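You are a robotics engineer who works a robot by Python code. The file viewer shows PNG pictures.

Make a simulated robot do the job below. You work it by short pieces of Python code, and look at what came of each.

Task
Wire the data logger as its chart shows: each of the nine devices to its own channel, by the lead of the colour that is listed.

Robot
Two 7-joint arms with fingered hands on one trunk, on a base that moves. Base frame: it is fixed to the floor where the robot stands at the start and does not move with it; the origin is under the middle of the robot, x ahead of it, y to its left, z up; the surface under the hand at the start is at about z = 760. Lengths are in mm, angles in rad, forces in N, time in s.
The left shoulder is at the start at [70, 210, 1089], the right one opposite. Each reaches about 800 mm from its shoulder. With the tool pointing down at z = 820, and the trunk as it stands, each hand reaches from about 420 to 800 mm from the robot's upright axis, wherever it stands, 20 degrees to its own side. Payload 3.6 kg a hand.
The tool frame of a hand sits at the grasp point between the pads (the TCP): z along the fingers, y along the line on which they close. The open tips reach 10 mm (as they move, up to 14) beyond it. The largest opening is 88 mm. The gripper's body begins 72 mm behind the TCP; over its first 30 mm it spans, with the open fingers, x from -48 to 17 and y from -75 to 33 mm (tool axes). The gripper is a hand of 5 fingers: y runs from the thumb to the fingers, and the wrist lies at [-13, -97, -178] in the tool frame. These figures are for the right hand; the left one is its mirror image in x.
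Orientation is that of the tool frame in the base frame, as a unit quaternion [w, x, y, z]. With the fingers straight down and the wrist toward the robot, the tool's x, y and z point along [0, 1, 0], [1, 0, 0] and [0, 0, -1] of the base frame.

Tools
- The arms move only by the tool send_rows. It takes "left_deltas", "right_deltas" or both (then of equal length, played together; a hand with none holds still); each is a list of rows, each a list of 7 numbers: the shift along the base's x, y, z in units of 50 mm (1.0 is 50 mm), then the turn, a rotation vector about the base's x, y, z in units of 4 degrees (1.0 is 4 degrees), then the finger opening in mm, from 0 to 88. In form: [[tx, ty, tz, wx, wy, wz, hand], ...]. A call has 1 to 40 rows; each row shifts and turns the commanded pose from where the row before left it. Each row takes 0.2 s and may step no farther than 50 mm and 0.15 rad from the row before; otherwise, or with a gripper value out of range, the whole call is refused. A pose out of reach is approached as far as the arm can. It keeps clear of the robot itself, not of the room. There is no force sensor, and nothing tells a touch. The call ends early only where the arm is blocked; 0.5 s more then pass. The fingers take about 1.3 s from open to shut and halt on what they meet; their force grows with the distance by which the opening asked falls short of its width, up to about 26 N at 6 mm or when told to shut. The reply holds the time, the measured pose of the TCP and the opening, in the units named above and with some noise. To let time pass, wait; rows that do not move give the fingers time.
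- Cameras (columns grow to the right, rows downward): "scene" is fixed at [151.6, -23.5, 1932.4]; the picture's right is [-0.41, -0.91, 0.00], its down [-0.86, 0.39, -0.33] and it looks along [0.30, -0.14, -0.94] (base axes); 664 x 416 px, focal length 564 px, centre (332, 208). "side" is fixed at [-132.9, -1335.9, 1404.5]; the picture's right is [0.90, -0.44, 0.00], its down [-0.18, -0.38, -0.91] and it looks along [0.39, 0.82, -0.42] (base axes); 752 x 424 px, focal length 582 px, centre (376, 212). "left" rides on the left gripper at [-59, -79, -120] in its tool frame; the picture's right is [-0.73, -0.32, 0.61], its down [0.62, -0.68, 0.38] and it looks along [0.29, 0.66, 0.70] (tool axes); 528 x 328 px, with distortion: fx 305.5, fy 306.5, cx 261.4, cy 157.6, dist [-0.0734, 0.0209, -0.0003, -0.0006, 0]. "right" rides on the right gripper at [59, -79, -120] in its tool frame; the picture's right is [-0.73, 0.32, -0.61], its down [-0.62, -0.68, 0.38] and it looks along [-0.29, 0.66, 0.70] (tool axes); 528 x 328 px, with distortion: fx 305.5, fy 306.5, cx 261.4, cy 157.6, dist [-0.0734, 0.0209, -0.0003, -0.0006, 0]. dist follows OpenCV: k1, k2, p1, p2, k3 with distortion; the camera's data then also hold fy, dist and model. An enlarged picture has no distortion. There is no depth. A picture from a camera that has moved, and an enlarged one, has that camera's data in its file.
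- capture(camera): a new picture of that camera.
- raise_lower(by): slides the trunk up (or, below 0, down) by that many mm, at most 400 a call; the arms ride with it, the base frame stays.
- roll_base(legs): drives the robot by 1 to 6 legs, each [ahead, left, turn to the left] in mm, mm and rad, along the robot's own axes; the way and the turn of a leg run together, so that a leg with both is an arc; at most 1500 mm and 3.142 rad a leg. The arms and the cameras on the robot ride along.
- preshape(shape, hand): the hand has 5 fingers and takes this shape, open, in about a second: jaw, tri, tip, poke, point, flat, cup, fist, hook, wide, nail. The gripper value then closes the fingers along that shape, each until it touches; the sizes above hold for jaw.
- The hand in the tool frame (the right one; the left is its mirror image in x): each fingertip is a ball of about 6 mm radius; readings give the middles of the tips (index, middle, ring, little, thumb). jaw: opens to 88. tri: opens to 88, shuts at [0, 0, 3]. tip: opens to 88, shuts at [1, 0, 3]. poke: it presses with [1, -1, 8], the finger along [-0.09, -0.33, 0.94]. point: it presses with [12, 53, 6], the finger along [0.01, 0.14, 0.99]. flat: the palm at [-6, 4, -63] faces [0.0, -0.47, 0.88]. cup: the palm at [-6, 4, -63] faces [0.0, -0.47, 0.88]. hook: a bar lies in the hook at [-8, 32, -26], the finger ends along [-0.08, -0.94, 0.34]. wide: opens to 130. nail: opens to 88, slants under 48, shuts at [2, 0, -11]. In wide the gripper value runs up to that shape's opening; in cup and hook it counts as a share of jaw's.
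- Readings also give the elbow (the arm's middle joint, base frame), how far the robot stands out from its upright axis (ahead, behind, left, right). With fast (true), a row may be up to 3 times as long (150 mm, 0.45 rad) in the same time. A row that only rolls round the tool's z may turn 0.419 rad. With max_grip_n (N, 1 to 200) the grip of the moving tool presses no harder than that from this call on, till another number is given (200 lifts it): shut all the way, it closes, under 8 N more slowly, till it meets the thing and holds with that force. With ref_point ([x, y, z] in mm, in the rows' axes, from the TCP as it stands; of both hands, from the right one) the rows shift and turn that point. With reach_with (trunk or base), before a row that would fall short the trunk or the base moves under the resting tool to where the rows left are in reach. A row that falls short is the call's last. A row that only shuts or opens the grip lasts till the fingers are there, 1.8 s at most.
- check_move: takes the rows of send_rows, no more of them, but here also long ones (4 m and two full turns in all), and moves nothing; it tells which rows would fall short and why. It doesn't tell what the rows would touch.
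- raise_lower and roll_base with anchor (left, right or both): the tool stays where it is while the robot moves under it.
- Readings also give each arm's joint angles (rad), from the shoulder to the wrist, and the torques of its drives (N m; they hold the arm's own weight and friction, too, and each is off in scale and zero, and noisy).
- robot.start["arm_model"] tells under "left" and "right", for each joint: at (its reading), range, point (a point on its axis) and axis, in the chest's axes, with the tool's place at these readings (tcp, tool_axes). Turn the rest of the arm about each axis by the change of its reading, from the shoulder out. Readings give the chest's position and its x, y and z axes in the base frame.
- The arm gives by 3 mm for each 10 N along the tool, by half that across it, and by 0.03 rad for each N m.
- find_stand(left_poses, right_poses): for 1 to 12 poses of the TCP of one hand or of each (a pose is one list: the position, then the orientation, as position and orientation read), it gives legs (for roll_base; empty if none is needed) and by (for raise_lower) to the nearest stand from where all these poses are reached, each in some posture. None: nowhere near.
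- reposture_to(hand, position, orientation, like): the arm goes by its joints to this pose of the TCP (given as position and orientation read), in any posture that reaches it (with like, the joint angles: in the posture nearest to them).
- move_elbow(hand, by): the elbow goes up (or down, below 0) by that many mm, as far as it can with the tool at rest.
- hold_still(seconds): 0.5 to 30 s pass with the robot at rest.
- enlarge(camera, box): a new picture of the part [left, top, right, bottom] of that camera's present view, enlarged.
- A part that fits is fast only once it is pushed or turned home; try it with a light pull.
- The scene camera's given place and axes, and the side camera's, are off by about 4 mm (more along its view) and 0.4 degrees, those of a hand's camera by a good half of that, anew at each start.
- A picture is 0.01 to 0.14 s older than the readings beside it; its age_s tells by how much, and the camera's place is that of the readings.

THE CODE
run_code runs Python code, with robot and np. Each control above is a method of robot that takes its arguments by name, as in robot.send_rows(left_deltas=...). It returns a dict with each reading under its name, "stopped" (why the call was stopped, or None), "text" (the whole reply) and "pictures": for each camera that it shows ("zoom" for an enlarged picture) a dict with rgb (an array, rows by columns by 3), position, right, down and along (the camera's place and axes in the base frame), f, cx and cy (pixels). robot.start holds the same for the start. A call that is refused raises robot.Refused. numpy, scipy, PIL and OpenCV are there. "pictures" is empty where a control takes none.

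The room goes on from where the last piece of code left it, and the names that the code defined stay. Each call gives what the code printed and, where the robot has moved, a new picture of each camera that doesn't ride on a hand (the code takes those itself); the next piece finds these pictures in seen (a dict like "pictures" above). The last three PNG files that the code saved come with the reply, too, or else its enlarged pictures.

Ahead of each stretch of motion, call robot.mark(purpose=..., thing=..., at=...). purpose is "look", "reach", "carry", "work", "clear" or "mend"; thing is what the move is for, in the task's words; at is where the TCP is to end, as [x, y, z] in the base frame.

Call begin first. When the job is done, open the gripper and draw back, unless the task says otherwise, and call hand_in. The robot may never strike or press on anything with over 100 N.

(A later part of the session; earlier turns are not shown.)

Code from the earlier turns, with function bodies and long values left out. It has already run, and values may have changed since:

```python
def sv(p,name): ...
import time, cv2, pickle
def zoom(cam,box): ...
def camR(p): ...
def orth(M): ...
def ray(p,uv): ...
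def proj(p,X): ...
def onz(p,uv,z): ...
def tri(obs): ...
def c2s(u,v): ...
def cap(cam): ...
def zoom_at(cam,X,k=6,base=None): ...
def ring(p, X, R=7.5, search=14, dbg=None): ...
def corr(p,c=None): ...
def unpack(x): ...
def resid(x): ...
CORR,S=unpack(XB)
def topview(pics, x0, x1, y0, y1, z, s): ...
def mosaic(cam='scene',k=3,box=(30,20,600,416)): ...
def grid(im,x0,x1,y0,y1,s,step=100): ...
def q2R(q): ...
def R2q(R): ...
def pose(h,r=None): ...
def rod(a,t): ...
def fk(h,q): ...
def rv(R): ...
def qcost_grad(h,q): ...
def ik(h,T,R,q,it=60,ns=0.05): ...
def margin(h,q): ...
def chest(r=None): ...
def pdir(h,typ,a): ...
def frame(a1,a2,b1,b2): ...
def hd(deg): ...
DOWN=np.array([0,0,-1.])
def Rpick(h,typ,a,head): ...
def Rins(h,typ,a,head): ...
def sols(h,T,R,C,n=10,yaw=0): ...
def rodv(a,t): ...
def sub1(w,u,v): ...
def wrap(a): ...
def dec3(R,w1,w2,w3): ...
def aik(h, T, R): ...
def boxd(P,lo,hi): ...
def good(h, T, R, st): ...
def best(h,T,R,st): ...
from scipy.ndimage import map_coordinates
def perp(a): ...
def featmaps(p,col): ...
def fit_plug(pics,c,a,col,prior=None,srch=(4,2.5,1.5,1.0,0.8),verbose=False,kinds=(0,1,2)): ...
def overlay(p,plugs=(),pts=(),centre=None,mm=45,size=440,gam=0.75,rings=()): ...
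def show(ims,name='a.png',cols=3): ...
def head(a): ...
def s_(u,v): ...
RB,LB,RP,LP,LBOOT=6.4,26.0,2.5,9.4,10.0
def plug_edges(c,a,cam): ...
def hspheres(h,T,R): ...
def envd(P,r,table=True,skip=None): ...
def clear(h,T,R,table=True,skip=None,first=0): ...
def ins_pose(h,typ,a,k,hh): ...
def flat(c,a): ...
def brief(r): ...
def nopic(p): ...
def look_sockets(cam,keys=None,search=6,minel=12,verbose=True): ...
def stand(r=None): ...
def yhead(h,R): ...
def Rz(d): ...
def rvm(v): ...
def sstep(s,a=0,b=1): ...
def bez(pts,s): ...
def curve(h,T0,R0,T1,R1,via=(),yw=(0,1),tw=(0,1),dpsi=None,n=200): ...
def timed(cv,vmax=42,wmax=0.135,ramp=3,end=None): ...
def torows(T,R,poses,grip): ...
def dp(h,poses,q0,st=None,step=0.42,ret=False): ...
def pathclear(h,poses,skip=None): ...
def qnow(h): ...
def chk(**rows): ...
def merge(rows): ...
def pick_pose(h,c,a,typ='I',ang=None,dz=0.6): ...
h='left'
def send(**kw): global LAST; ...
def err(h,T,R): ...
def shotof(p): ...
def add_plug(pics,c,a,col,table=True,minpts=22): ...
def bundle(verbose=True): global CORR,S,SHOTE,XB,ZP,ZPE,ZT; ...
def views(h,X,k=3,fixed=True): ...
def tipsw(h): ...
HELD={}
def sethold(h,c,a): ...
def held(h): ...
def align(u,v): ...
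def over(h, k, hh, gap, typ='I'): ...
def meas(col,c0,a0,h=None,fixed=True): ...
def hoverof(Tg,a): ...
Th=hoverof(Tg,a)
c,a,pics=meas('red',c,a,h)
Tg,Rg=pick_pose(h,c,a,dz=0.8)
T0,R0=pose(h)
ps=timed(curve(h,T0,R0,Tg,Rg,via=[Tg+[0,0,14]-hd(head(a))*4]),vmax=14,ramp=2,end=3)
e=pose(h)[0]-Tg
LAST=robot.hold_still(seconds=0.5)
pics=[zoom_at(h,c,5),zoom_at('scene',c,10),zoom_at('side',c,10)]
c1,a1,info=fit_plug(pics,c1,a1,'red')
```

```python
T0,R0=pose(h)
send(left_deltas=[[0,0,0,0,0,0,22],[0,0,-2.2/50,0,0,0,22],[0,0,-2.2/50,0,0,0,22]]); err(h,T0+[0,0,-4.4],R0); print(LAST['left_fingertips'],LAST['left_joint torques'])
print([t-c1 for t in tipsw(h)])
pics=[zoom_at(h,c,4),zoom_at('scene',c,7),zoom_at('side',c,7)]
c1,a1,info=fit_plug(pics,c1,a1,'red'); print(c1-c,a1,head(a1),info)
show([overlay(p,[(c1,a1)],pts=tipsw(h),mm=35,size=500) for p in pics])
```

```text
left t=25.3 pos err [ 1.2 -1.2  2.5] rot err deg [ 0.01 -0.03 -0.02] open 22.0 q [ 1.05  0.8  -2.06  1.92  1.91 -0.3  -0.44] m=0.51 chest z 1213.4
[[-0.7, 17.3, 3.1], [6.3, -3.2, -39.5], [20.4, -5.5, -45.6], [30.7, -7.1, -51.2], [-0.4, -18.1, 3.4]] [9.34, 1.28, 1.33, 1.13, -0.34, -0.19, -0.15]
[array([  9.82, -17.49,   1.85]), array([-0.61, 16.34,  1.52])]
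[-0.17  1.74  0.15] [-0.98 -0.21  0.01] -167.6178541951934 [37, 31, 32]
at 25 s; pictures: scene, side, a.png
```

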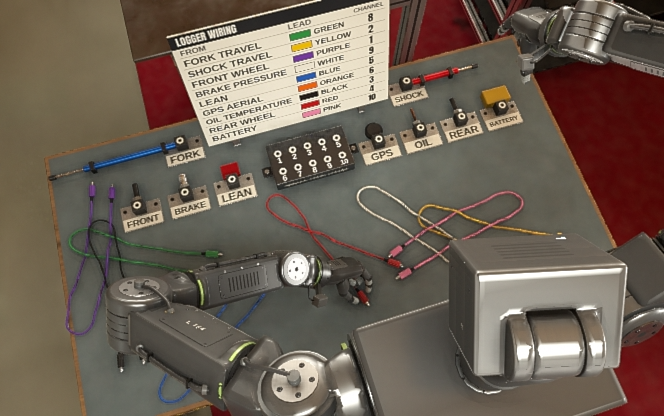

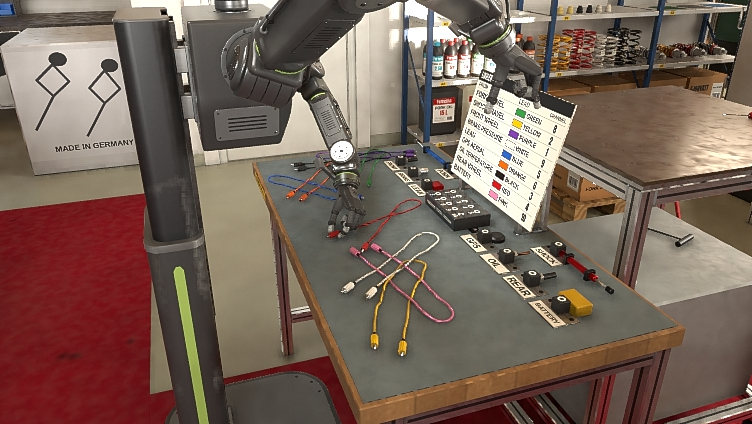

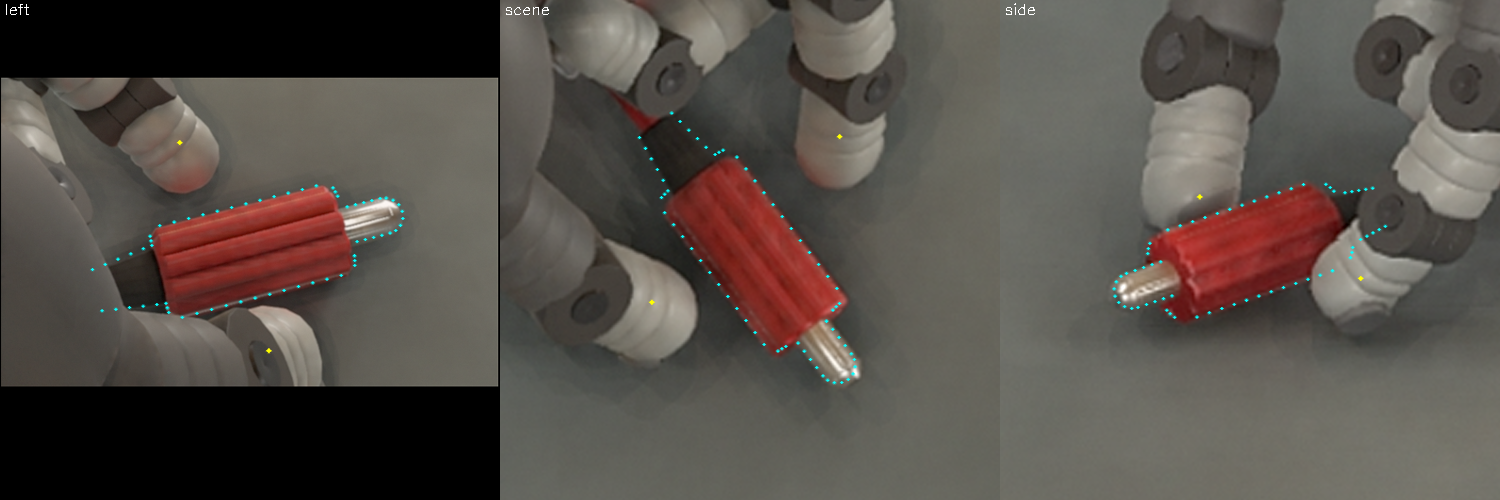

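```python
T0,R0=pose(h)
send(left_deltas=[[0,0,0,0,0,0,0]],max_grip_n=5); err(h,T0,R0); print(LAST['left_fingertips'],LAST['left_joint torques'])
pics=[zoom_at(h,c,4),zoom_at('scene',c,7),zoom_at('side',c,7)]
c1,a1,info=fit_plug(pics,c1,a1,'red'); print(c1-c,a1,head(a1),info); sethold(h,c1,a1); print([t-c1 for t in tipsw(h)])
ims=[overlay(p,[(c1,a1)],pts=tipsw(h),mm=30,size=440) for p in pics]
robot.mark(purpose='carry',thing='red lead to channel 4',at=over(h,'4',-20,-LP)[0].round(0).tolist())
T0,R0=pose(h)
send(left_deltas=[[0,0,4/50,0,0,0,0],[0,0,8/50,0,0,0,0],[0,0,10/50,0,0,0,0],[0,0,8/50,0,0,0,0]]); err(h,T0+[0,0,30],R0); print(LAST['left_fingertips'],LAST['left_joint torques'])
c,a=held(h); pics=[zoom_at(h,c,4),zoom_at('scene',c,7),zoom_at('side',c,7)]
c1,a1,info=fit_plug(pics,c,a,'red'); print(c1-c,a1,info); sethold(h,c1,a1)
show(ims+[overlay(p,[(c1,a1)],pts=tipsw(h),mm=30,size=440) for p in pics])
```

```text
left t=26.1 pos err [ 0.4 -0.7  0.3] rot err deg [-0.34 -0.16  0.  ] open 2.1 q [ 1.05  0.81 -2.05  1.92  1.91 -0.3  -0.45] m=0.51 chest z 1213.4
[[0.4, 11.1, 5.7], [6.3, -3.2, -39.5], [20.4, -5.5, -45.6], [30.7, -7.1, -51.2], [-0.8, -11.2, 3.0]] [8.68, 2.51, 0.05, 0.71, -0.63, -0.55, -0.14]
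[ 0.02 -2.21  0.26] [-0.96 -0.27  0.01] -164.4695216648975 [35, 45, 33]
in hand: centre [-3.25  0.4   7.48] dir [-0.82 -0.03  0.58] angle 35.2, y -1.7
[array([ 7.  , -9.04, -0.65]), array([ 0.97, 12.45,  2.15])]
left t=27.6 pos err [-1.7  2.  -1.9] rot err deg [0.34 0.2  0.01] open 3.1 q [ 1.15  0.83 -2.11  2.02  1.84 -0.29 -0.31] m=0.46 chest z 1213.3
[[-1.0, 8.7, 5.0], [6.9, -3.6, -46.0], [20.1, -6.3, -52.4], [30.6, -6.0, -56.8], [-0.8, -11.2, 3.0]] [11.06, 1.46, 3.71, 2.42, 0.39, -0.05, -0.04]
[-0.26  1.91 -1.46] [-0.98 -0.22  0.01] [29, 43, 26]
in hand: centre [-2.14 -1.5   8.49] dir [-0.81 -0.08  0.57] angle 35.2, y -4.5
at 28 s; pictures: scene, side, a.png
```

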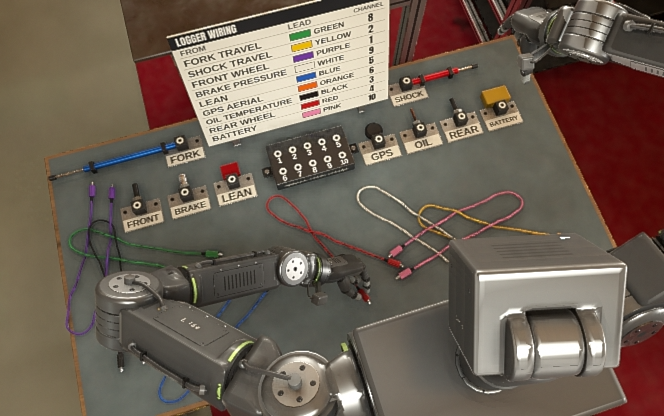

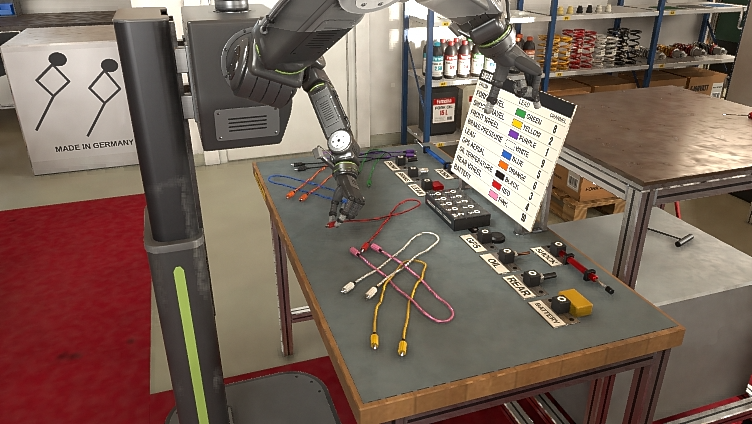

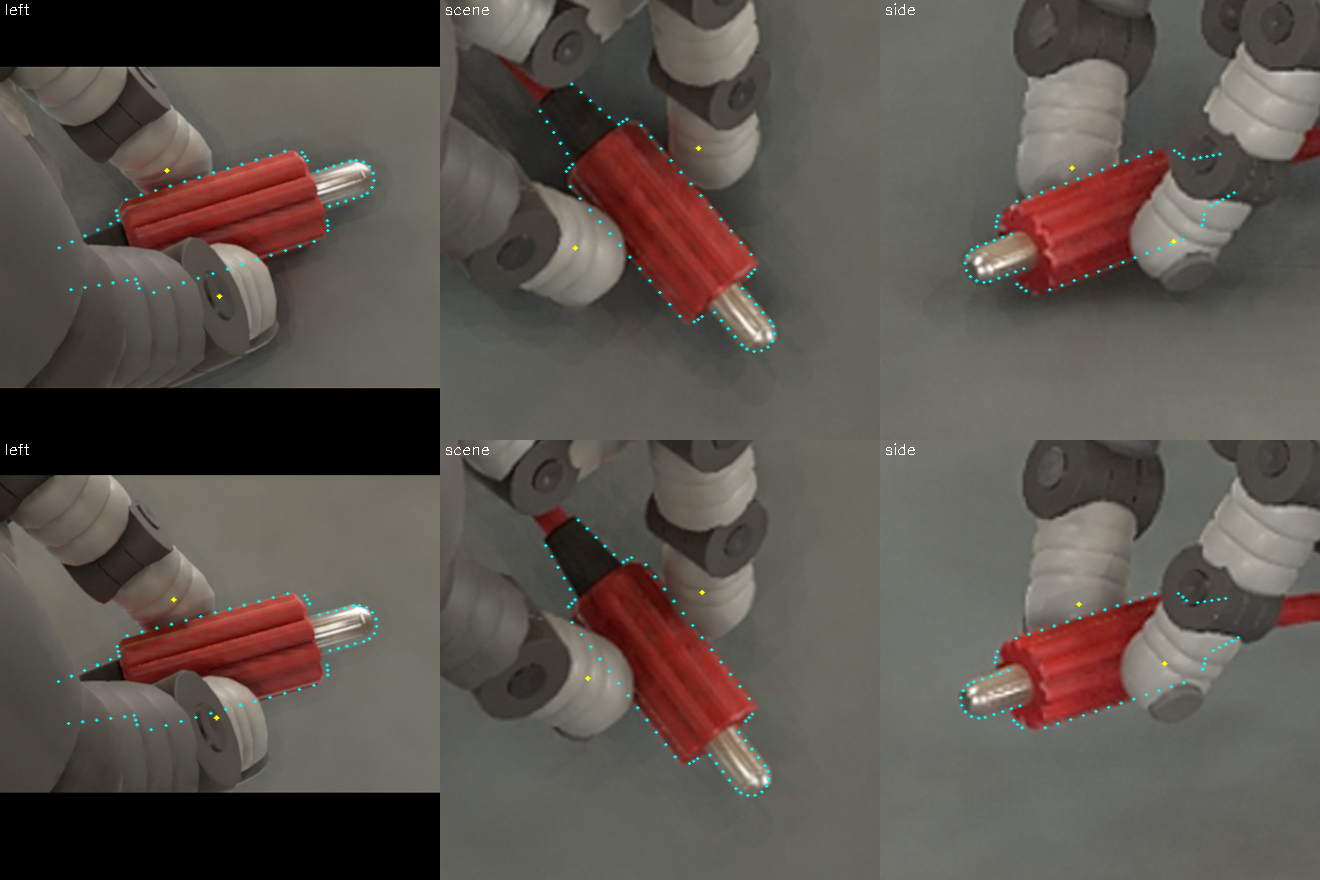

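```python
ims=[]
for i in range(2):
    LAST=robot.hold_still(seconds=1.0); print(LAST['time'],LAST['left_fingertips'][0],LAST['left_fingertips'][4],LAST['left_gripper_width'])
    c,a=held(h); pics=[zoom_at(h,c,4),zoom_at('scene',c,7),zoom_at('side',c,7)]
    c1,a1,info=fit_plug(pics,c,a,'red',srch=(3,2,1.2,0.8)); print(c1-c,a1,info); sethold(h,c1,a1)
    ims+=[overlay(p,[(c1,a1)],pts=tipsw(h),mm=30,size=440) for p in pics]
show(ims)
```

```text
28.7 [-1.0, 8.7, 5.0] [-0.8, -11.2, 3.0] 3.1
[0.03 0.04 0.12] [-0.97 -0.22  0.02] [29, 39, 27]
in hand: centre [-2.17 -1.53  8.37] dir [-0.82 -0.08  0.57] angle 34.8, y -4.5
29.7 [-0.5, 10.1, 5.3] [-1.1, -11.2, 2.7] 3.1
[-0.24 -0.52  0.01] [-0.95 -0.3   0.02] [29, 42, 28]
in hand: centre [-2.49 -1.11  8.58] dir [-0.82  0.01  0.57] angle 34.5, y 0.4
at 30 s; pictures: scene, side, a.png
```

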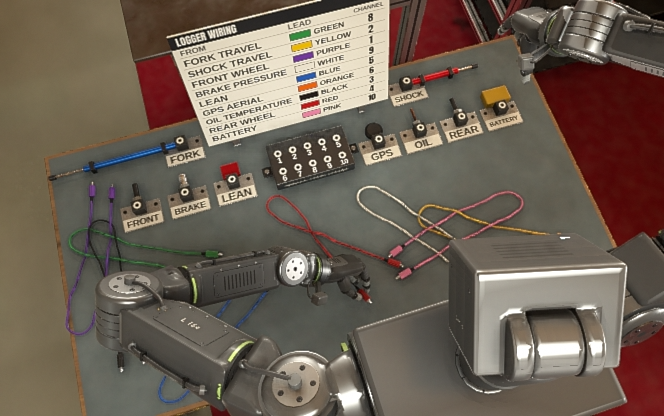

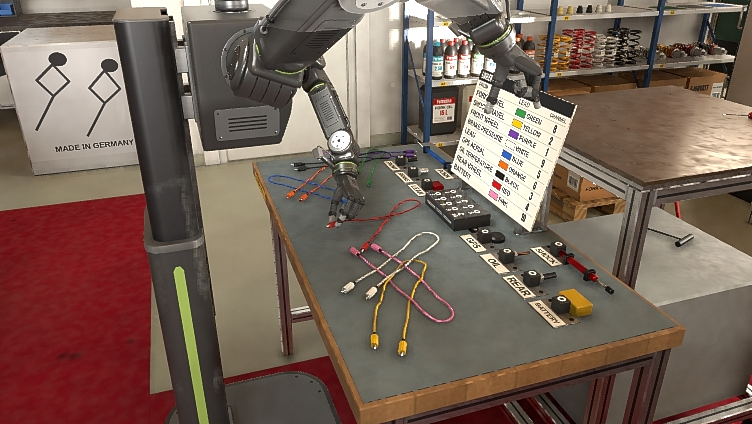

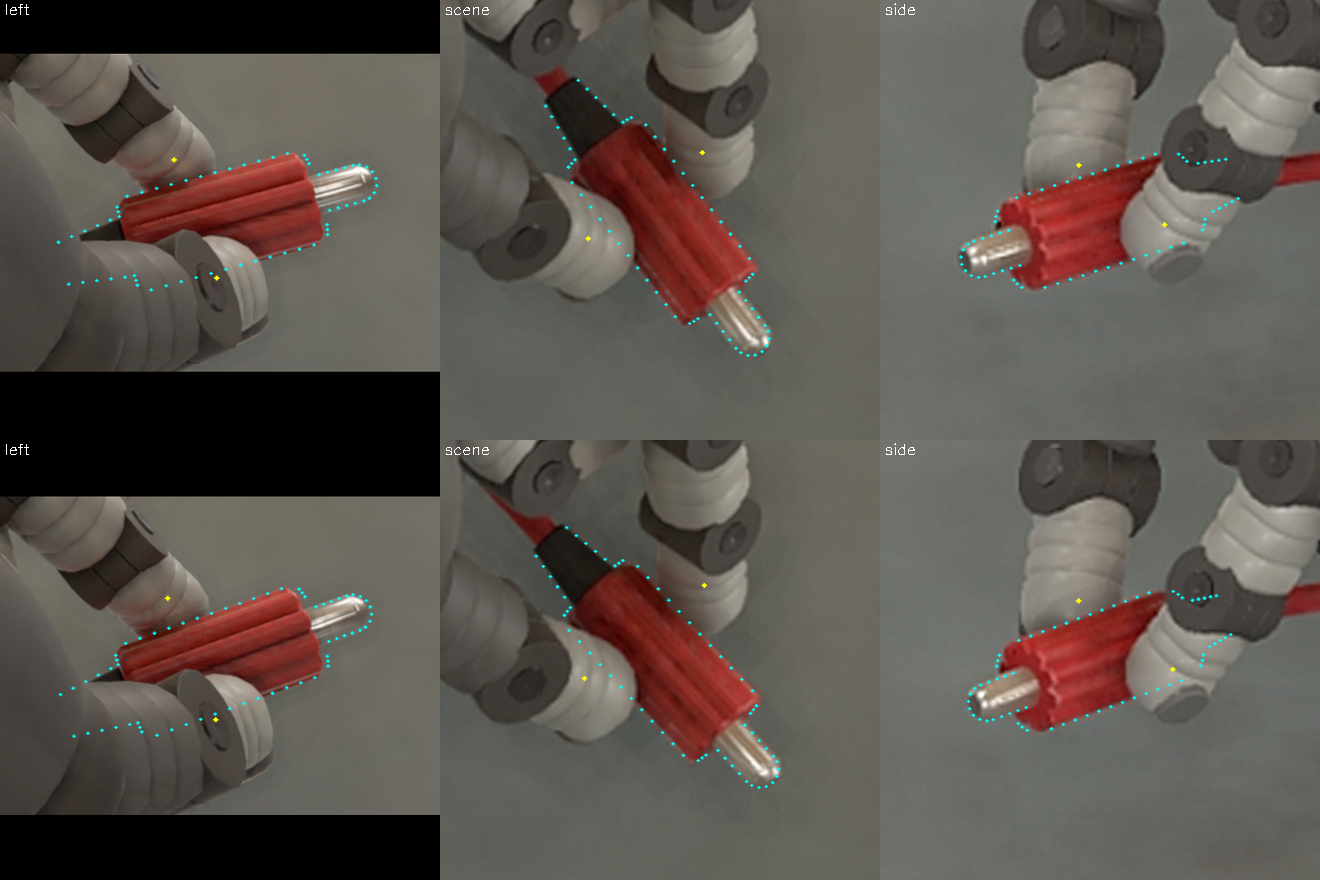

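```python
def look_held(h,col,name='a.png',mm=35,k=None,srch=(5,3,2,1.2,0.8),cams=('hand','scene','side'),init=None):
    c,a=init or held(h); pics=[]
    for cam in cams: pics.append(zoom_at(h,c+a*4,3) if cam=='hand' else zoom_at(cam,c+a*6,6))
    T,R=pose(h); f=np.array(LAST[h+'_fingertips']); m=T+R@((f[0]+f[4])/2); y=R[:,1]
    def pr(c2,a2):
        G=c2-a2*((c2-m)@a2); return [((G-m)@y)/1.5,(a2@y)/0.25]
    c1,a1,info=fit_plug(pics,c,a,col,prior=pr,srch=srch); print('fit',info,'moved',c1-c,'tilt %.1f deg'%np.degrees(np.arccos(-a1[2]))); sethold(h,c1,a1)
    if k: print('tip - socket',c1+a1*(LB/2+LP)-S[k],'dir',a1)
    show([overlay(p,[(c1,a1)],pts=tipsw(h),mm=mm,centre=c1+a1*8,rings=[S[k]] if k else []) for p in pics],name)
    return pics,c1,a1
Tv,Rv=over(h,'4',-20,14); T0,R0=pose(h)
ps=timed(curve(h,T0,R0,Tv,Rv,via=[T0+[20,0,70],Tv+[-70,0,60]],yw=(0.05,0.9),tw=(0.05,0.9)),vmax=30,ramp=4)
rows=torows(T0,R0,ps,0); print(len(ps),pathclear(h,ps),dp(h,ps,qnow(h)),chk(left_deltas=rows))
send(left_deltas=rows); err(h,Tv,Rv); print(LAST['left_fingertips'])
pics,c1,a1=look_held(h,'red',k='4',mm=45)
sv(zoom_at('side',S['4']+[-40,0,30],4),'b.png'); sv(cap(h),'c.png')
```

```text
19 (34.1, 'table', 7, 0) (0.4, 1.71) every row is in reach
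left t=34.0 pos err [-1.05 -1.65 -3.62] rot err deg [ 0.15 -0.05 -0.39] open 4.7 q [ 1.12  0.59 -1.77  1.45  0.09 -0.01 -0.06] m=0.80 chest z 1211.5
[[-0.8, 9.4, 4.7], [6.9, -3.0, -44.8], [21.2, -4.8, -52.2], [29.4, -6.4, -56.4], [-1.1, -11.2, 2.7]]
fit [20, 2, 30] moved [0.28 1.05 1.03] tilt 11.1 deg
in hand: centre [-1.71 -2.2   7.92] dir [-0.92  0.    0.4 ] angle 23.4, y 0.2
tip - socket [-4.77  0.99 11.83] dir [-0.18  0.07 -0.98]
at 34 s; pictures: scene, side, a.png, b.png, c.png
```

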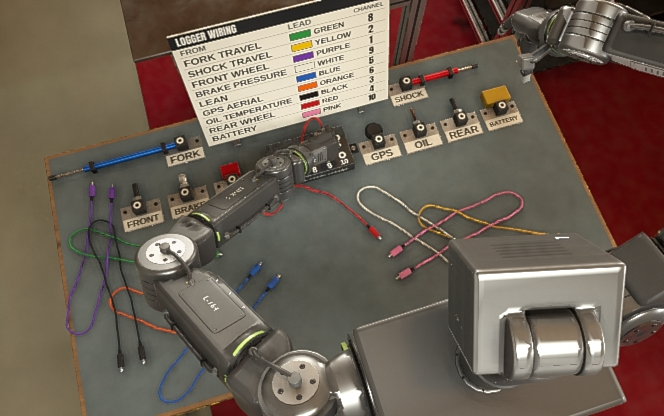

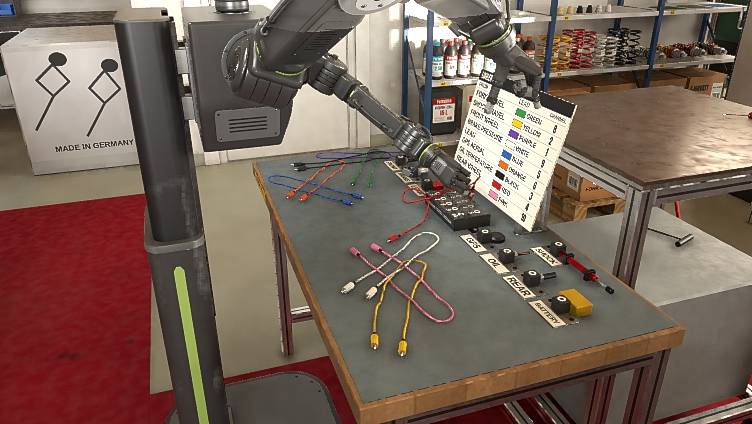

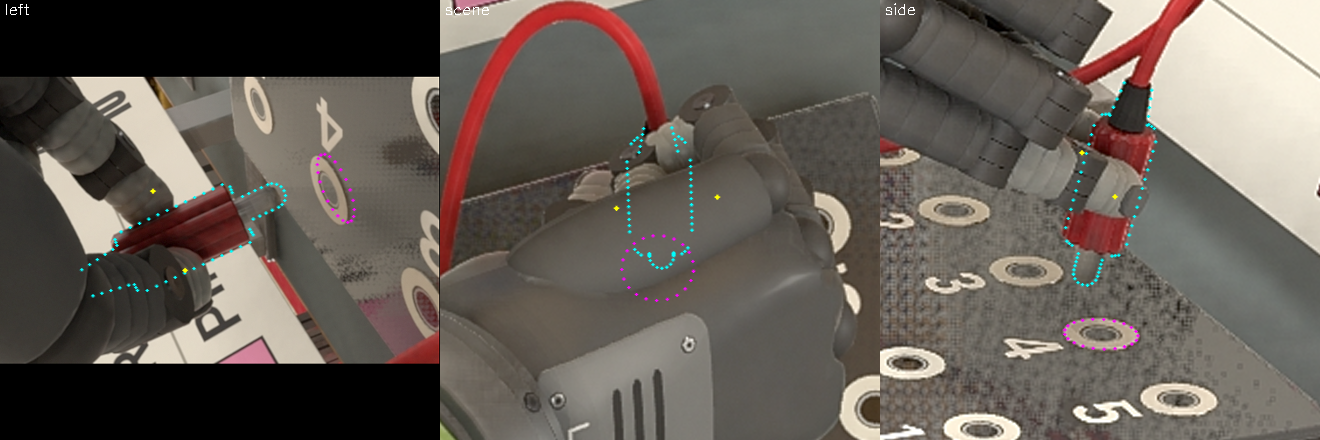

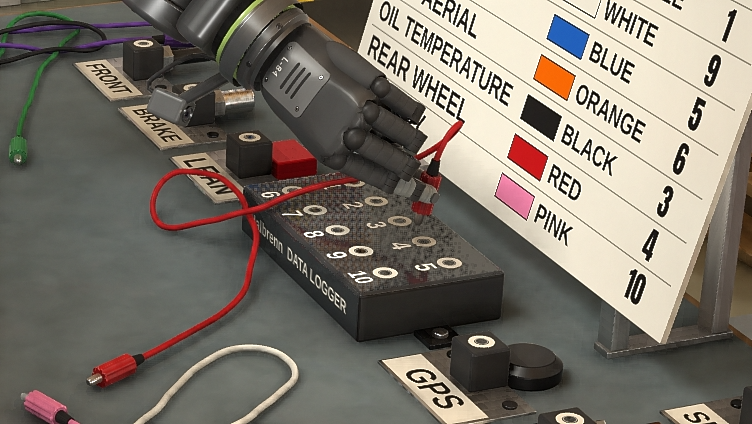

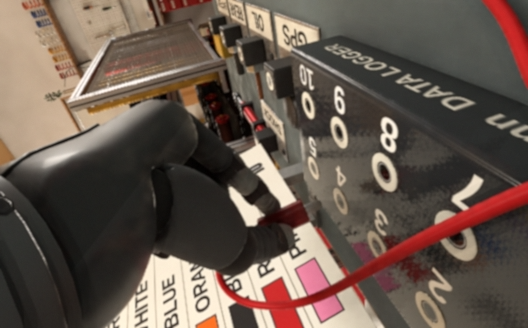

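```python
look_sockets('left',search=9,minel=10); bundle(2)
pics,c1,a1=look_held(h,'red',k='4',mm=30,cams=('hand','side'))
```

```text
left [('2', [2.9, -1.8]), ('4', [2.7, -3.4]), ('5', [2.7, -4.1]), ('8', [1.9, -2.4]), ('9', [1.8, -3.2]), ('10', [1.7, -4.0])]
res mean 0.04 max 0.17 S1 [ 683.07 -128.8   795.03] +- [0.45 0.57 0.57] shift [-0.23 -0.43  0.82] ZP 767.25 shots max [0.19 0.09 0.14 0.46 0.56 0.5 ]
  scene [-3.14  0.5  -3.45] [ 0.08  0.11 -0.27]
  side [ 0.54 -0.66  2.94] [-0.05  0.07  0.23]
  left [-0.11 -2.56 -4.51] [ 0.05 -0.02 -0.09]
  right [-1.39  1.32 -3.91] [-0.04 -0.22  0.14]
fit [31, 30] moved [-0.38 -0.05  0.55] tilt 11.6 deg
in hand: centre [-1.45 -2.02  7.33] dir [-0.92 -0.    0.39] angle 22.9, y -0.0
tip - socket [-5.04  1.53 11.61] dir [-0.19  0.08 -0.98]
at 34 s; pictures: a.png
```

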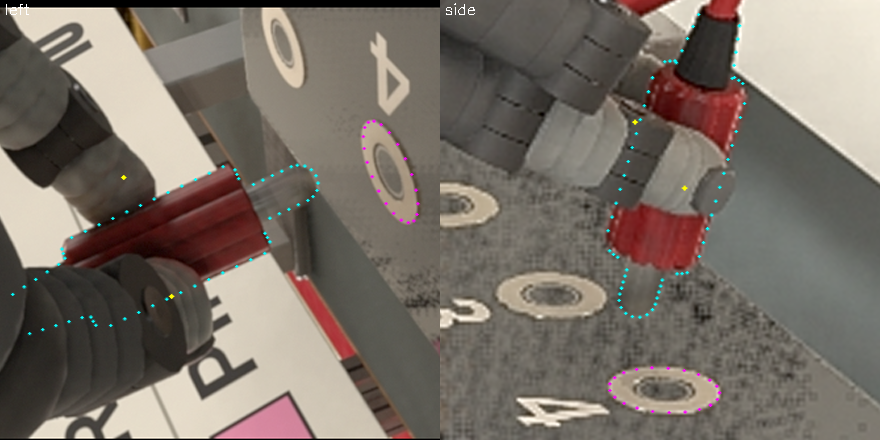

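```python
def tip_to(h,X,frac=0.0,n=3,grip=0,maxrot=12,**kw):
    T0,R0=pose(h); w=rv(align(R0@HELD[h][1],DOWN))*frac; nw=np.linalg.norm(w)
    if nw>np.radians(maxrot): w*=np.radians(maxrot)/nw
    tt=HELD[h][0]+HELD[h][1]*(LB/2+LP); X0=T0+R0@tt; ps=[]
    for i in range(1,n+1):
        s=sstep(i/n); sl=sstep(min(1,i/n*1.25)); R=rvm(w*sl)@R0; P=X0+(X-X0)*[sl,sl,s]; ps.append((P-R@tt,R))
    send(**{h+'_deltas':torows(T0,R0,ps,grip)},**kw); err(h,*ps[-1]); print(LAST[h+'_fingertips'][0],LAST[h+'_fingertips'][4],LAST[h+'_joint torques'])
tip_to(h,S['4']+[0,0,3],frac=0.65,n=4)
pics,c1,a1=look_held(h,'red',k='4',mm=26,cams=('hand','side'))
```

```text
left t=35.2 pos err [ 2.95 -0.09  1.12] rot err deg [-0.13 -0.1   0.39] open 4.7 q [ 0.89  0.58 -1.49  1.41 -0.05  0.02 -0.2 ] m=0.99 chest z 1211.5
[-0.8, 9.4, 4.7] [-1.1, -11.2, 2.7] [16.3, 0.6, 4.92, 2.53, 0.01, 0.06, -0.04]
fit [23, 44] moved [-1.03  0.51 -0.92] tilt 6.5 deg
in hand: centre [-2.79 -2.15  6.72] dir [-0.93  0.04  0.35] angle 20.8, y 2.5
tip - socket [ 0.85 -0.27  3.29] dir [-0.11 -0.   -0.99]
at 35 s; pictures: scene, side, a.png
```

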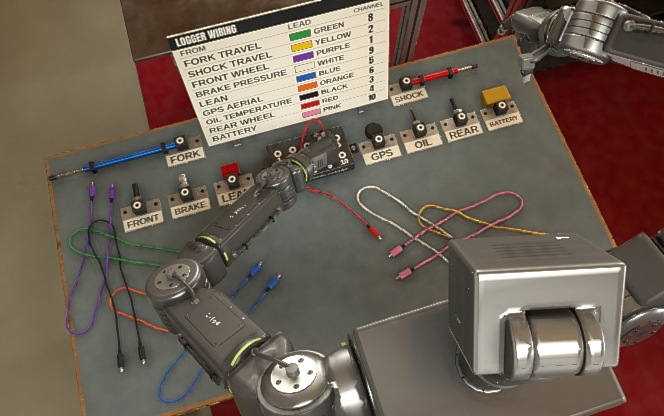

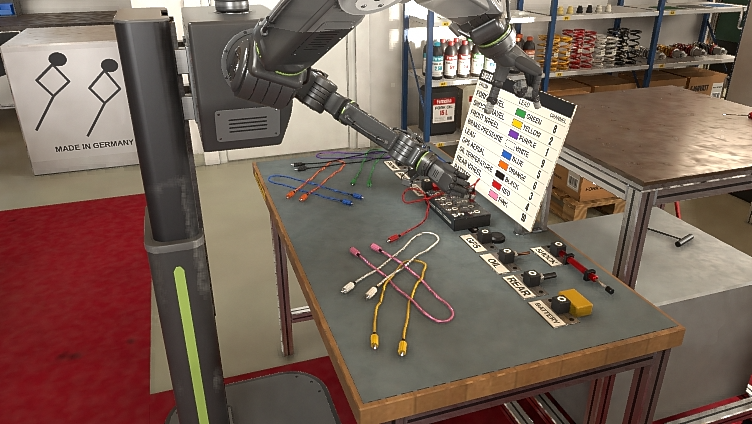

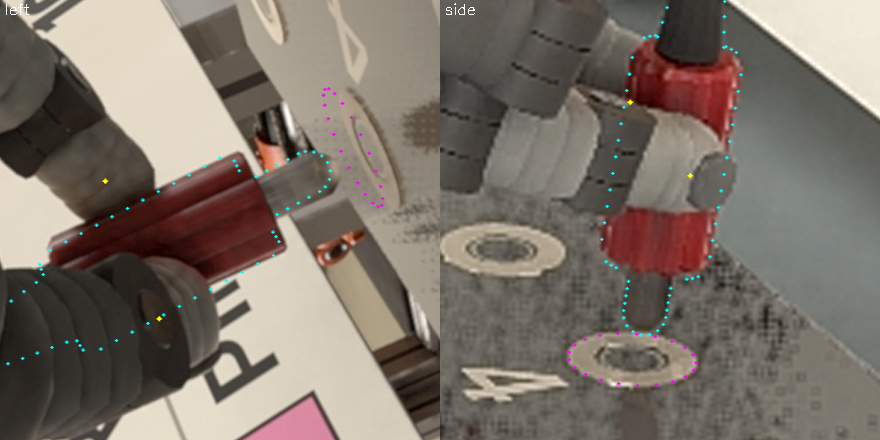

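```python
print([(p['cam'],p['age_s'],p['position']) for p in pics])
r=robot.capture(camera='left'); print(r['text'], r['pictures']['left']['position'], r['pictures']['left']['age_s'])
LAST=robot.hold_still(seconds=0.5); print(pose(h)[0],LAST['time'])
pics,c1,a1=look_held(h,'red',k='4',mm=26,cams=('hand','side'))
print([(p['cam'],p['age_s'],p['position']) for p in pics])
```

```text
[('left', 0.039, array([ 569.8, -109.3,  827.6])), ('side', 0.075, array([ -132.9, -1335.9,  1404.5]))]
taken [ 569.8 -109.3  827.6] 0.039
[ 668.4 -230.6  826. ] 35.7
fit [24, 46] moved [-0.23 -0.14  0.02] tilt 5.1 deg
in hand: centre [-2.84 -1.94  6.56] dir [-0.93  0.    0.37] angle 21.7, y 0.3
tip - socket [1.05 0.28 3.16] dir [-0.09  0.03 -1.  ]
[('left', 0.051, array([ 569.5, -109.3,  827.3])), ('side', 0.054, array([ -132.9, -1335.9,  1404.5]))]
at 36 s; pictures: scene, side, a.png
```

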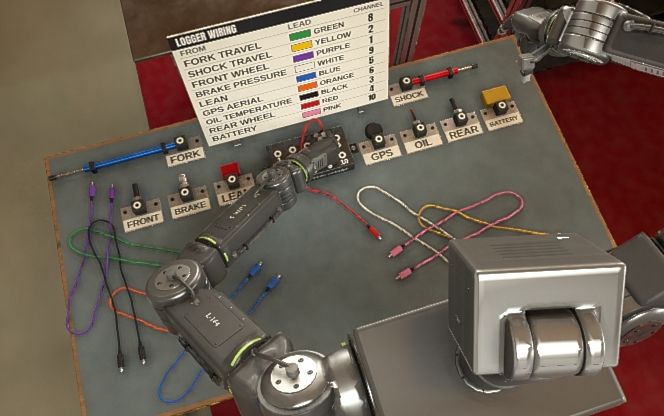

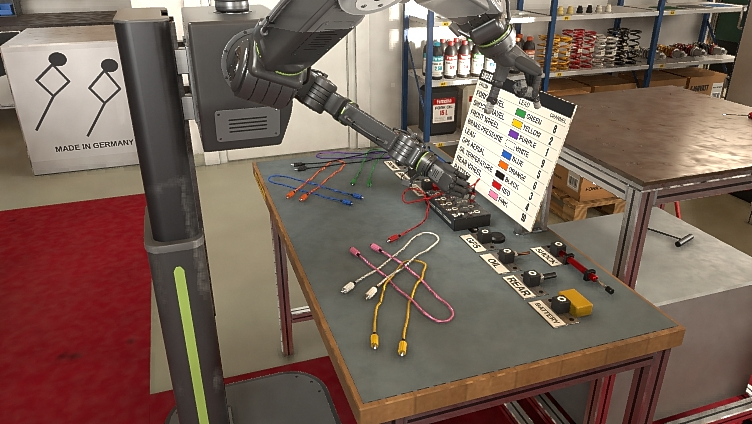

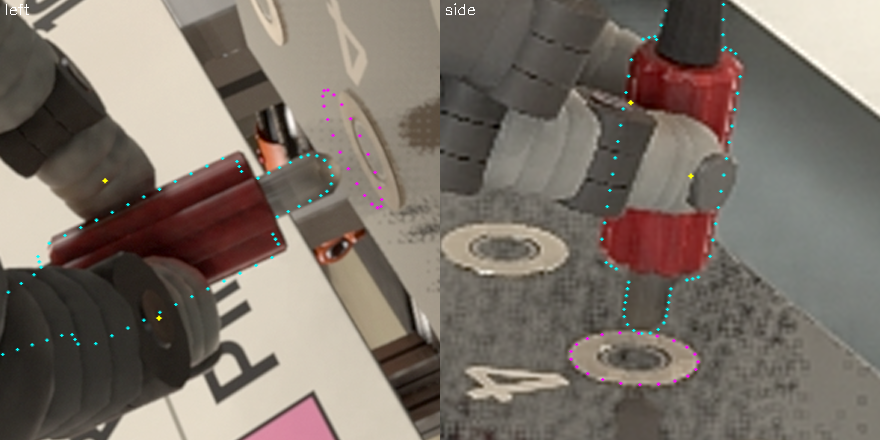

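```python
_corr0=corr
def corr(p,c=None):
    q=_corr0(p,c)
    if c is None and 'dpos' in p: q['position']=q['position']+p['dpos']
    return q
def fit_ring(p,X,rng_=4.0):
    p.pop('dpos',None); q=corr(p); s=q['f']/((X-q['position'])@q['along'])
    im=cv2.GaussianBlur(p['rgb'].astype(np.float32),(0,0),max(0.7,0.12*s)); g=np.log(0.6*im[...,0]+0.4*im[...,1]+10)
    th=np.linspace(0,2*np.pi,72,endpoint=False); C=proj(q,X+7.5*np.c_[np.cos(th),np.sin(th),0*th]); tn=np.roll(C,-1,0)-np.roll(C,1,0); n=np.c_[tn[:,1],-tn[:,0]]; n/=np.linalg.norm(n,axis=1)[:,None]
    n*=np.sign(((C-C.mean(0))*n).sum(1))[:,None]; w=0.3*s
    def score(D):
        A=C[None]+D[:,None]-n*w; B=C[None]+D[:,None]+n*w
        d=map_coordinates(g,[A[...,1],A[...,0]],order=1,mode='nearest')-map_coordinates(g,[B[...,1],B[...,0]],order=1,mode='nearest')
        return np.tanh(np.clip(d,0,None)/0.2).mean(1)
    d0=np.zeros(2)
    for r_,st in((rng_,0.2),(0.3,0.04)):
        t=np.arange(-r_,r_+1e-6,st)*s; D=d0+np.stack(np.meshgrid(t,t),-1).reshape(-1,2); sc=score(D); d0=D[sc.argmax()]
    if sc.max()>0.3: p['dpos']=-(q['right']*d0[0]+q['down']*d0[1])/s
    return np.round(d0/s,2),round(float(sc.max()),2)
def look_held(h,col,name='a.png',mm=30,k=None,srch=(5,3,2,1.2,0.8),cams=('hand','side'),init=None,pics=None):
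    c,a=init or held(h)
    if pics is None: pics=[zoom_at(h,c+a*8,3) if cam=='hand' else zoom_at(cam,c+a*8,6) for cam in cams]
    dh=np.zeros(3)
    if k:
        for p in pics:
            if p['cam']==h:
                rr=fit_ring(p,S[k]); print('ring',p['cam'],rr); dh=p.get('dpos',dh)
    T,R=pose(h); f=np.array(LAST[h+'_fingertips']); m=T+dh+R@((f[0]+f[4])/2); y=R[:,1]
    def pr(c2,a2):
        G=c2-a2*((c2-m)@a2); return [((G-m)@y)/1.5,(a2@y)/0.25]
    c1,a1,info=fit_plug(pics,c+(dh if init is None else 0)*0.5,a,col,prior=pr,srch=srch); print('fit',info,'moved',c1-c,'tilt %.1f deg'%np.degrees(np.arccos(-a1[2]))); sethold(h,c1,a1)
    if k: print('tip - socket',c1+a1*(LB/2+LP)-S[k],'dir',a1)
    show([overlay(p,[(c1,a1)],pts=[t+dh for t in tipsw(h)],mm=mm,centre=c1+a1*8,rings=[S[k]] if k else [],size=520 if len(pics)<3 else 440) for p in pics],name)
    return pics,c1,a1
pics,c1,a1=look_held(h,'red',k='4',mm=26,pics=pics)
```

```text
ring left (array([1.94, 0.38]), 0.7)
fit [36, 42] moved [-0.43 -0.73  0.48] tilt 5.7 deg
in hand: centre [-2.49 -1.11  6.2 ] dir [-0.93  0.02  0.36] angle 21.3, y 1.4
tip - socket [ 0.32 -0.81  3.66] dir [-0.1   0.01 -1.  ]
at 36 s; pictures: a.png
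```

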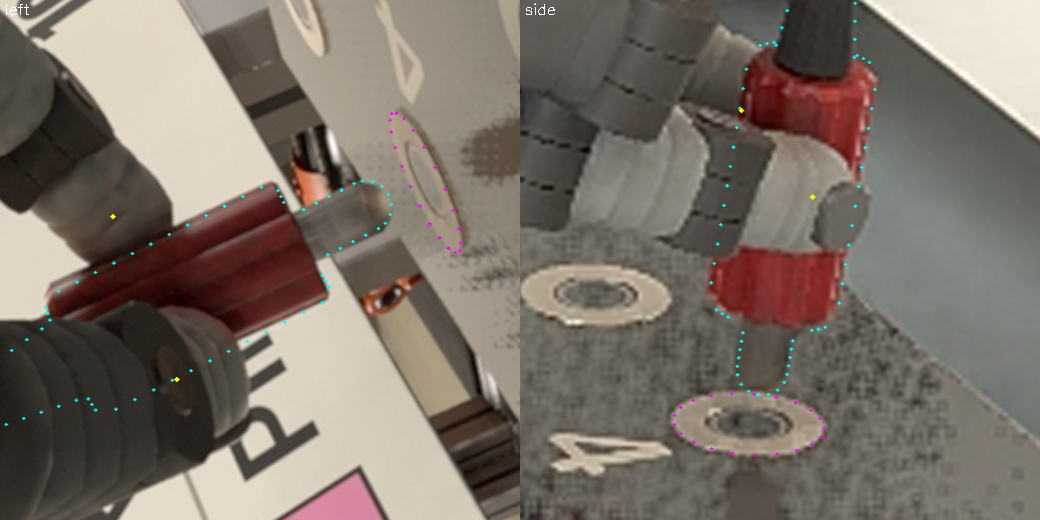

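```python
def push(h,k,c1,a1,extra=1.0,grip=0,**kw):
    T0,R0=pose(h); tip=c1+a1*(LB/2+LP); e=S[k]-tip; ec=S[k]-c1
    d1=np.r_[e[:2],e[2]+0.5]; d2=np.r_[e[:2]*0.8+ec[:2]*0.2,e[2]-3]; d3=np.r_[e[:2]*0.2+ec[:2]*0.8,e[2]-6]; d4=np.r_[ec[:2],e[2]-LP-extra*0.3]; d5=np.r_[ec[:2],e[2]-LP-extra]
    ps=[(T0+d,R0) for d in (d1,d2,d3,d4,d5)]
    send(**{h+'_deltas':torows(T0,R0,ps,grip)},**kw); err(h,*ps[-1]); print(LAST[h+'_fingertips'][0],LAST[h+'_fingertips'][4],LAST[h+'_joint torques'])
print(LAST['left_joint torques'])
robot.mark(purpose='work',thing='red plug into channel 4',at=(pose(h)[0]+[0,0,-13]).round(0).tolist())
push(h,'4',c1,a1,extra=1.0)
pics,c1,a1=look_held(h,'red',mm=26); print('tip - socket',c1+a1*(LB/2+LP)-S['4'])
show([overlay(p,[],centre=S['4']+[0,0,10],mm=26,size=520) for p in pics],'b.png')
```

```text
[16.73, 1.14, 4.86, 2.17, 0.09, 0.08, 0.02]
left t=37.3 pos err [-1.97  1.16  3.46] rot err deg [ 0.09 -0.18 -0.2 ] open 5.3 q [ 0.84  0.57 -1.46  1.38 -0.07  0.04 -0.23] m=0.97 chest z 1211.3
[-0.8, 9.4, 4.7] [1.0, -10.3, 1.8] [13.69, 1.47, 3.25, 0.77, 0.21, -0.24, 0.09]
fit [23, 45] moved [ 1.95 -1.94  3.39] tilt 1.3 deg
in hand: centre [1.66 0.03 6.91] dir [-0.9   0.03  0.44] angle 26.4, y 1.5
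tip - socket [-0.28 -1.23 -3.64]
at 37 s; pictures: scene, side, a.png, b.png
```

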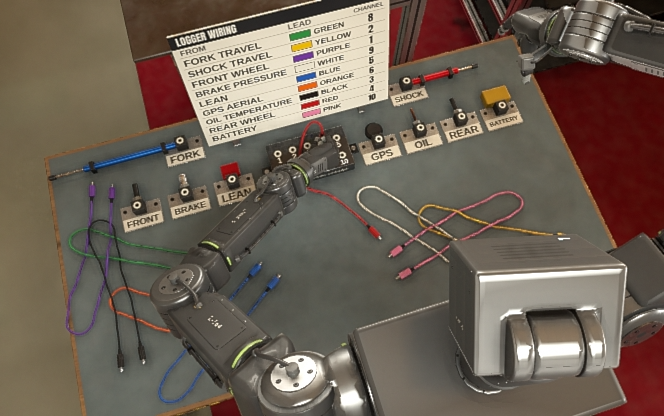

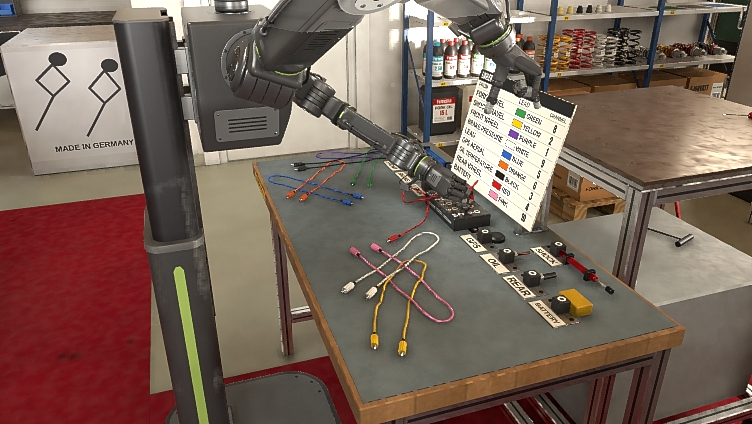

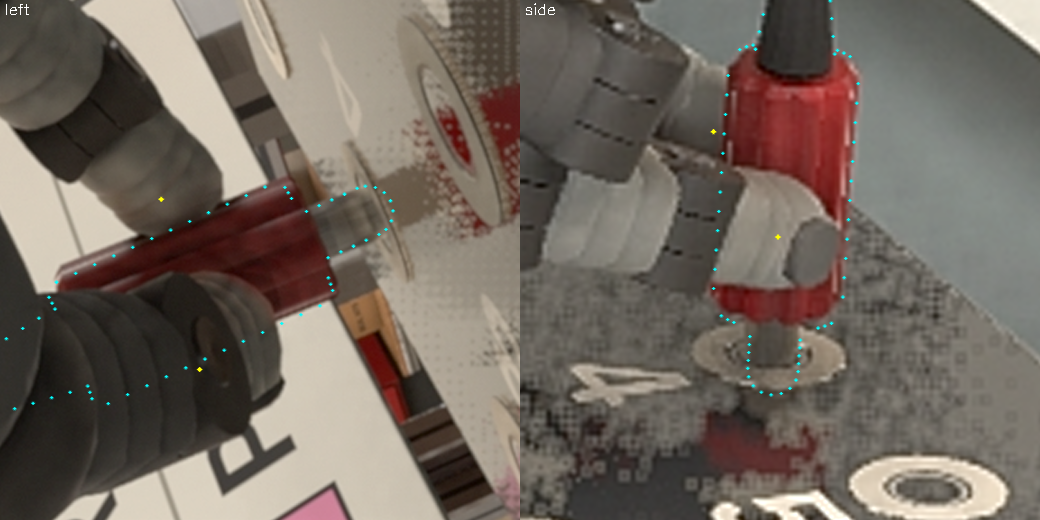

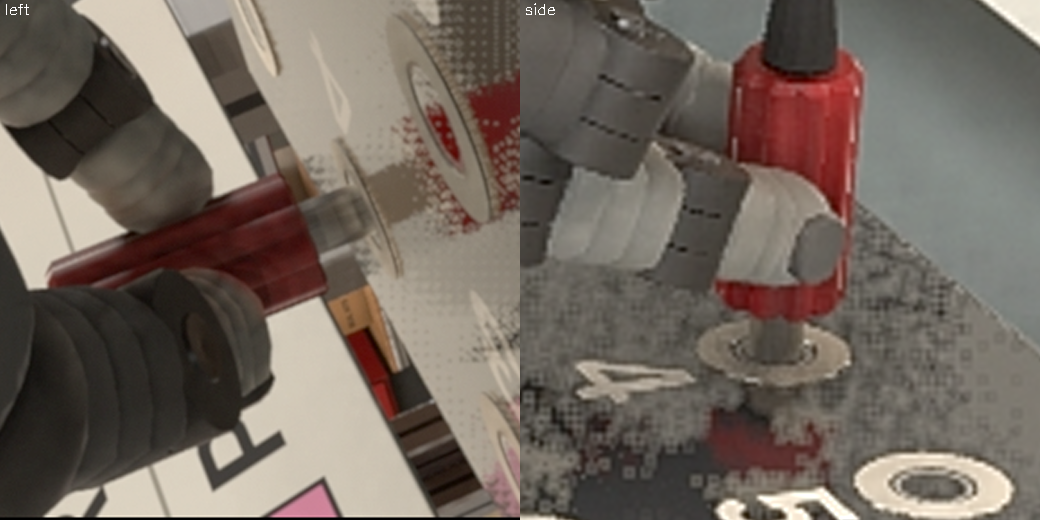

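```python
def status(h,k,col,name='a.png',mm=26,cams=('hand','side')):
    X=S[k]+[0,0,12]; pics=[zoom_at(h,X,3) if cam=='hand' else zoom_at(cam,X,6) for cam in cams]
    ps=[p for p in pics if p['cam']=='side']
    c0=held(h)[0] if h in HELD else S[k]+[0,0,LB/2]; c0=np.r_[S[k][:2],np.clip(c0[2],S[k][2]+LB/2,S[k][2]+LB/2+9)]
    def pr(c2,a2):
        t=c2+a2*((S[k][2]-2-c2[2])/a2[2]); return list((t-S[k])[:2]/0.3)+list(a2[:2]/0.1)
    c1,a1,info=fit_plug(ps,c0,DOWN,col,prior=pr,srch=(5,3,2,1.2,0.8),kinds=(0,2)); print('gap %.1f'%(c1[2]-LB/2-S[k][2]),'dir',a1,info)
    show([overlay(p,[(c1,a1)] if p['cam']!=h else [],centre=X,mm=mm,size=520) for p in pics],name); return c1,a1
T0,R0=pose(h)
send(left_deltas=[[0,0,0,0,0,0,0]]*2+[[0,0,-2/50,0,0,0,0]]*3,max_grip_n=11); err(h,T0+[0,0,-6],R0); print(LAST[h+'_fingertips'][0],LAST[h+'_fingertips'][4],LAST[h+'_joint torques'])
c1,a1=status(h,'4','red')
```

```text
left t=38.9 pos err [-2.1 -0.5 -0.8] rot err deg [-0.07  0.17 -0.05] open 3.2 q [ 0.82  0.56 -1.45  1.36 -0.07  0.06 -0.24] m=0.96 chest z 1211.2
[-2.1, 3.8, 2.6] [-0.4, -6.0, 0.5] [15.83, 1.9, 4.85, 0.66, 0.08, -0.55, -0.05]
gap 6.4 dir [-0.15  0.16 -0.98] [40]
at 39 s; pictures: scene, side, a.png
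```

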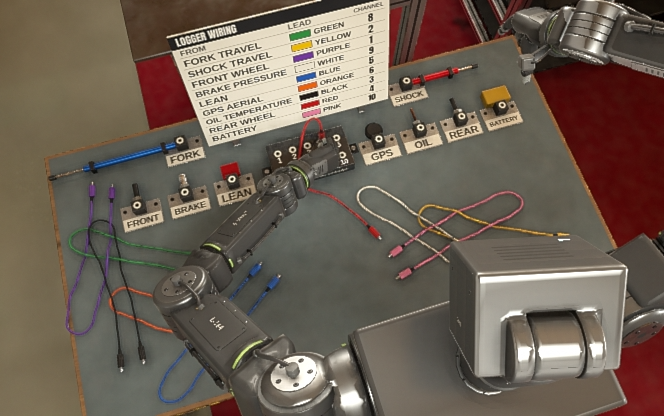

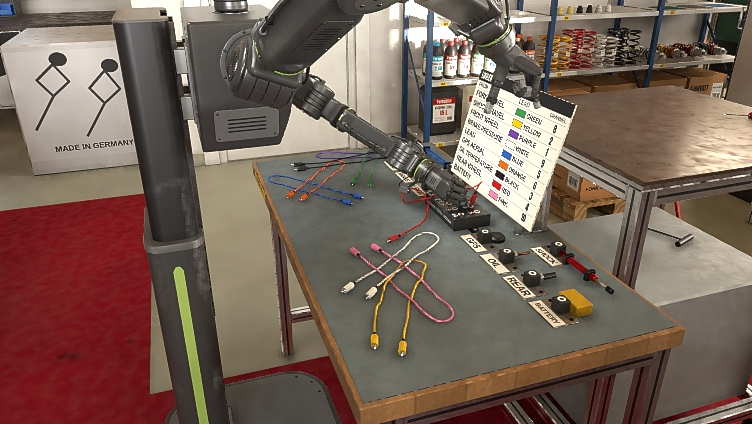

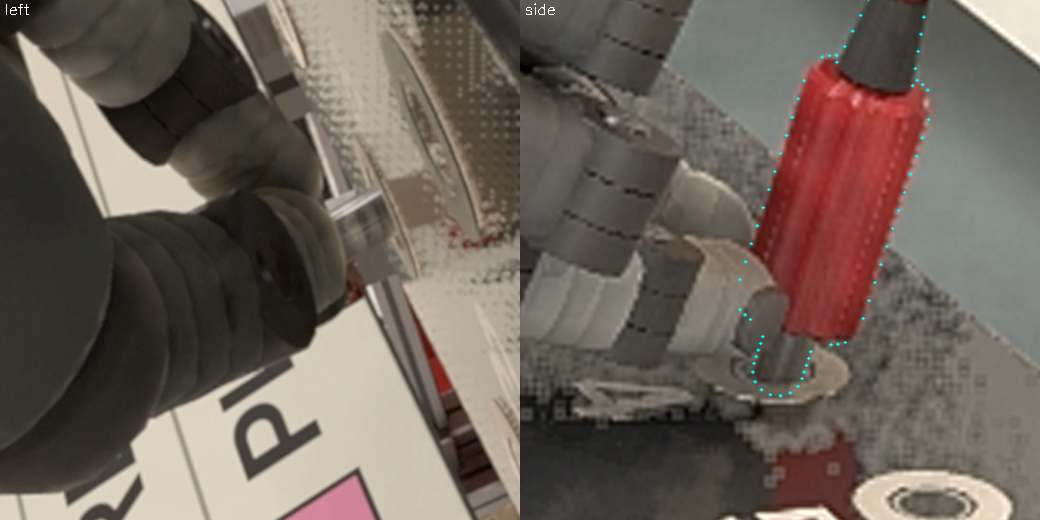

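```python
def standing(k,col,c0,a0,cams=('scene','side'),h=None,name='a.png',mm=32):
    X=S[k]+[0,0,16]; pics=[zoom_at(h,X,3) if cam=='hand' else zoom_at(cam,X,6) for cam in cams]
    def pr(c2,a2):
        t=c2+a2*((S[k][2]-1-c2[2])/a2[2]); return list((t-S[k])[:2]/0.6)+list(a2[:2]/0.3)
    c1,a1,info=fit_plug(pics,c0,a0,col,prior=pr,srch=(5,3,2,1.2,0.8),kinds=(0,2)); print('gap %.1f'%((c1+a1*LB/2)[2]-S[k][2]),'centre',c1-S[k],'dir',a1,info)
    show([overlay(p,[(c1,a1)],centre=X,mm=mm,size=480) for p in pics],name); return c1,a1
c1,a1=standing('4','red',c1,a1)
print(pose(h)[0]-S['4'],[t-S['4'] for t in tipsw(h)])
sv(zoom_at('side',S['4']+[-30,0,30],5),'b.png')
```

```text
gap 5.5 centre [ 4.97 -1.25 18.13] dir [-0.22  0.08 -0.97] [21, 41]
[-8.6   1.11 13.57] [array([-8.62, -2.93, 10.52]), array([-6.29,  6.66, 12.99])]
at 39 s; pictures: a.png, b.png
```

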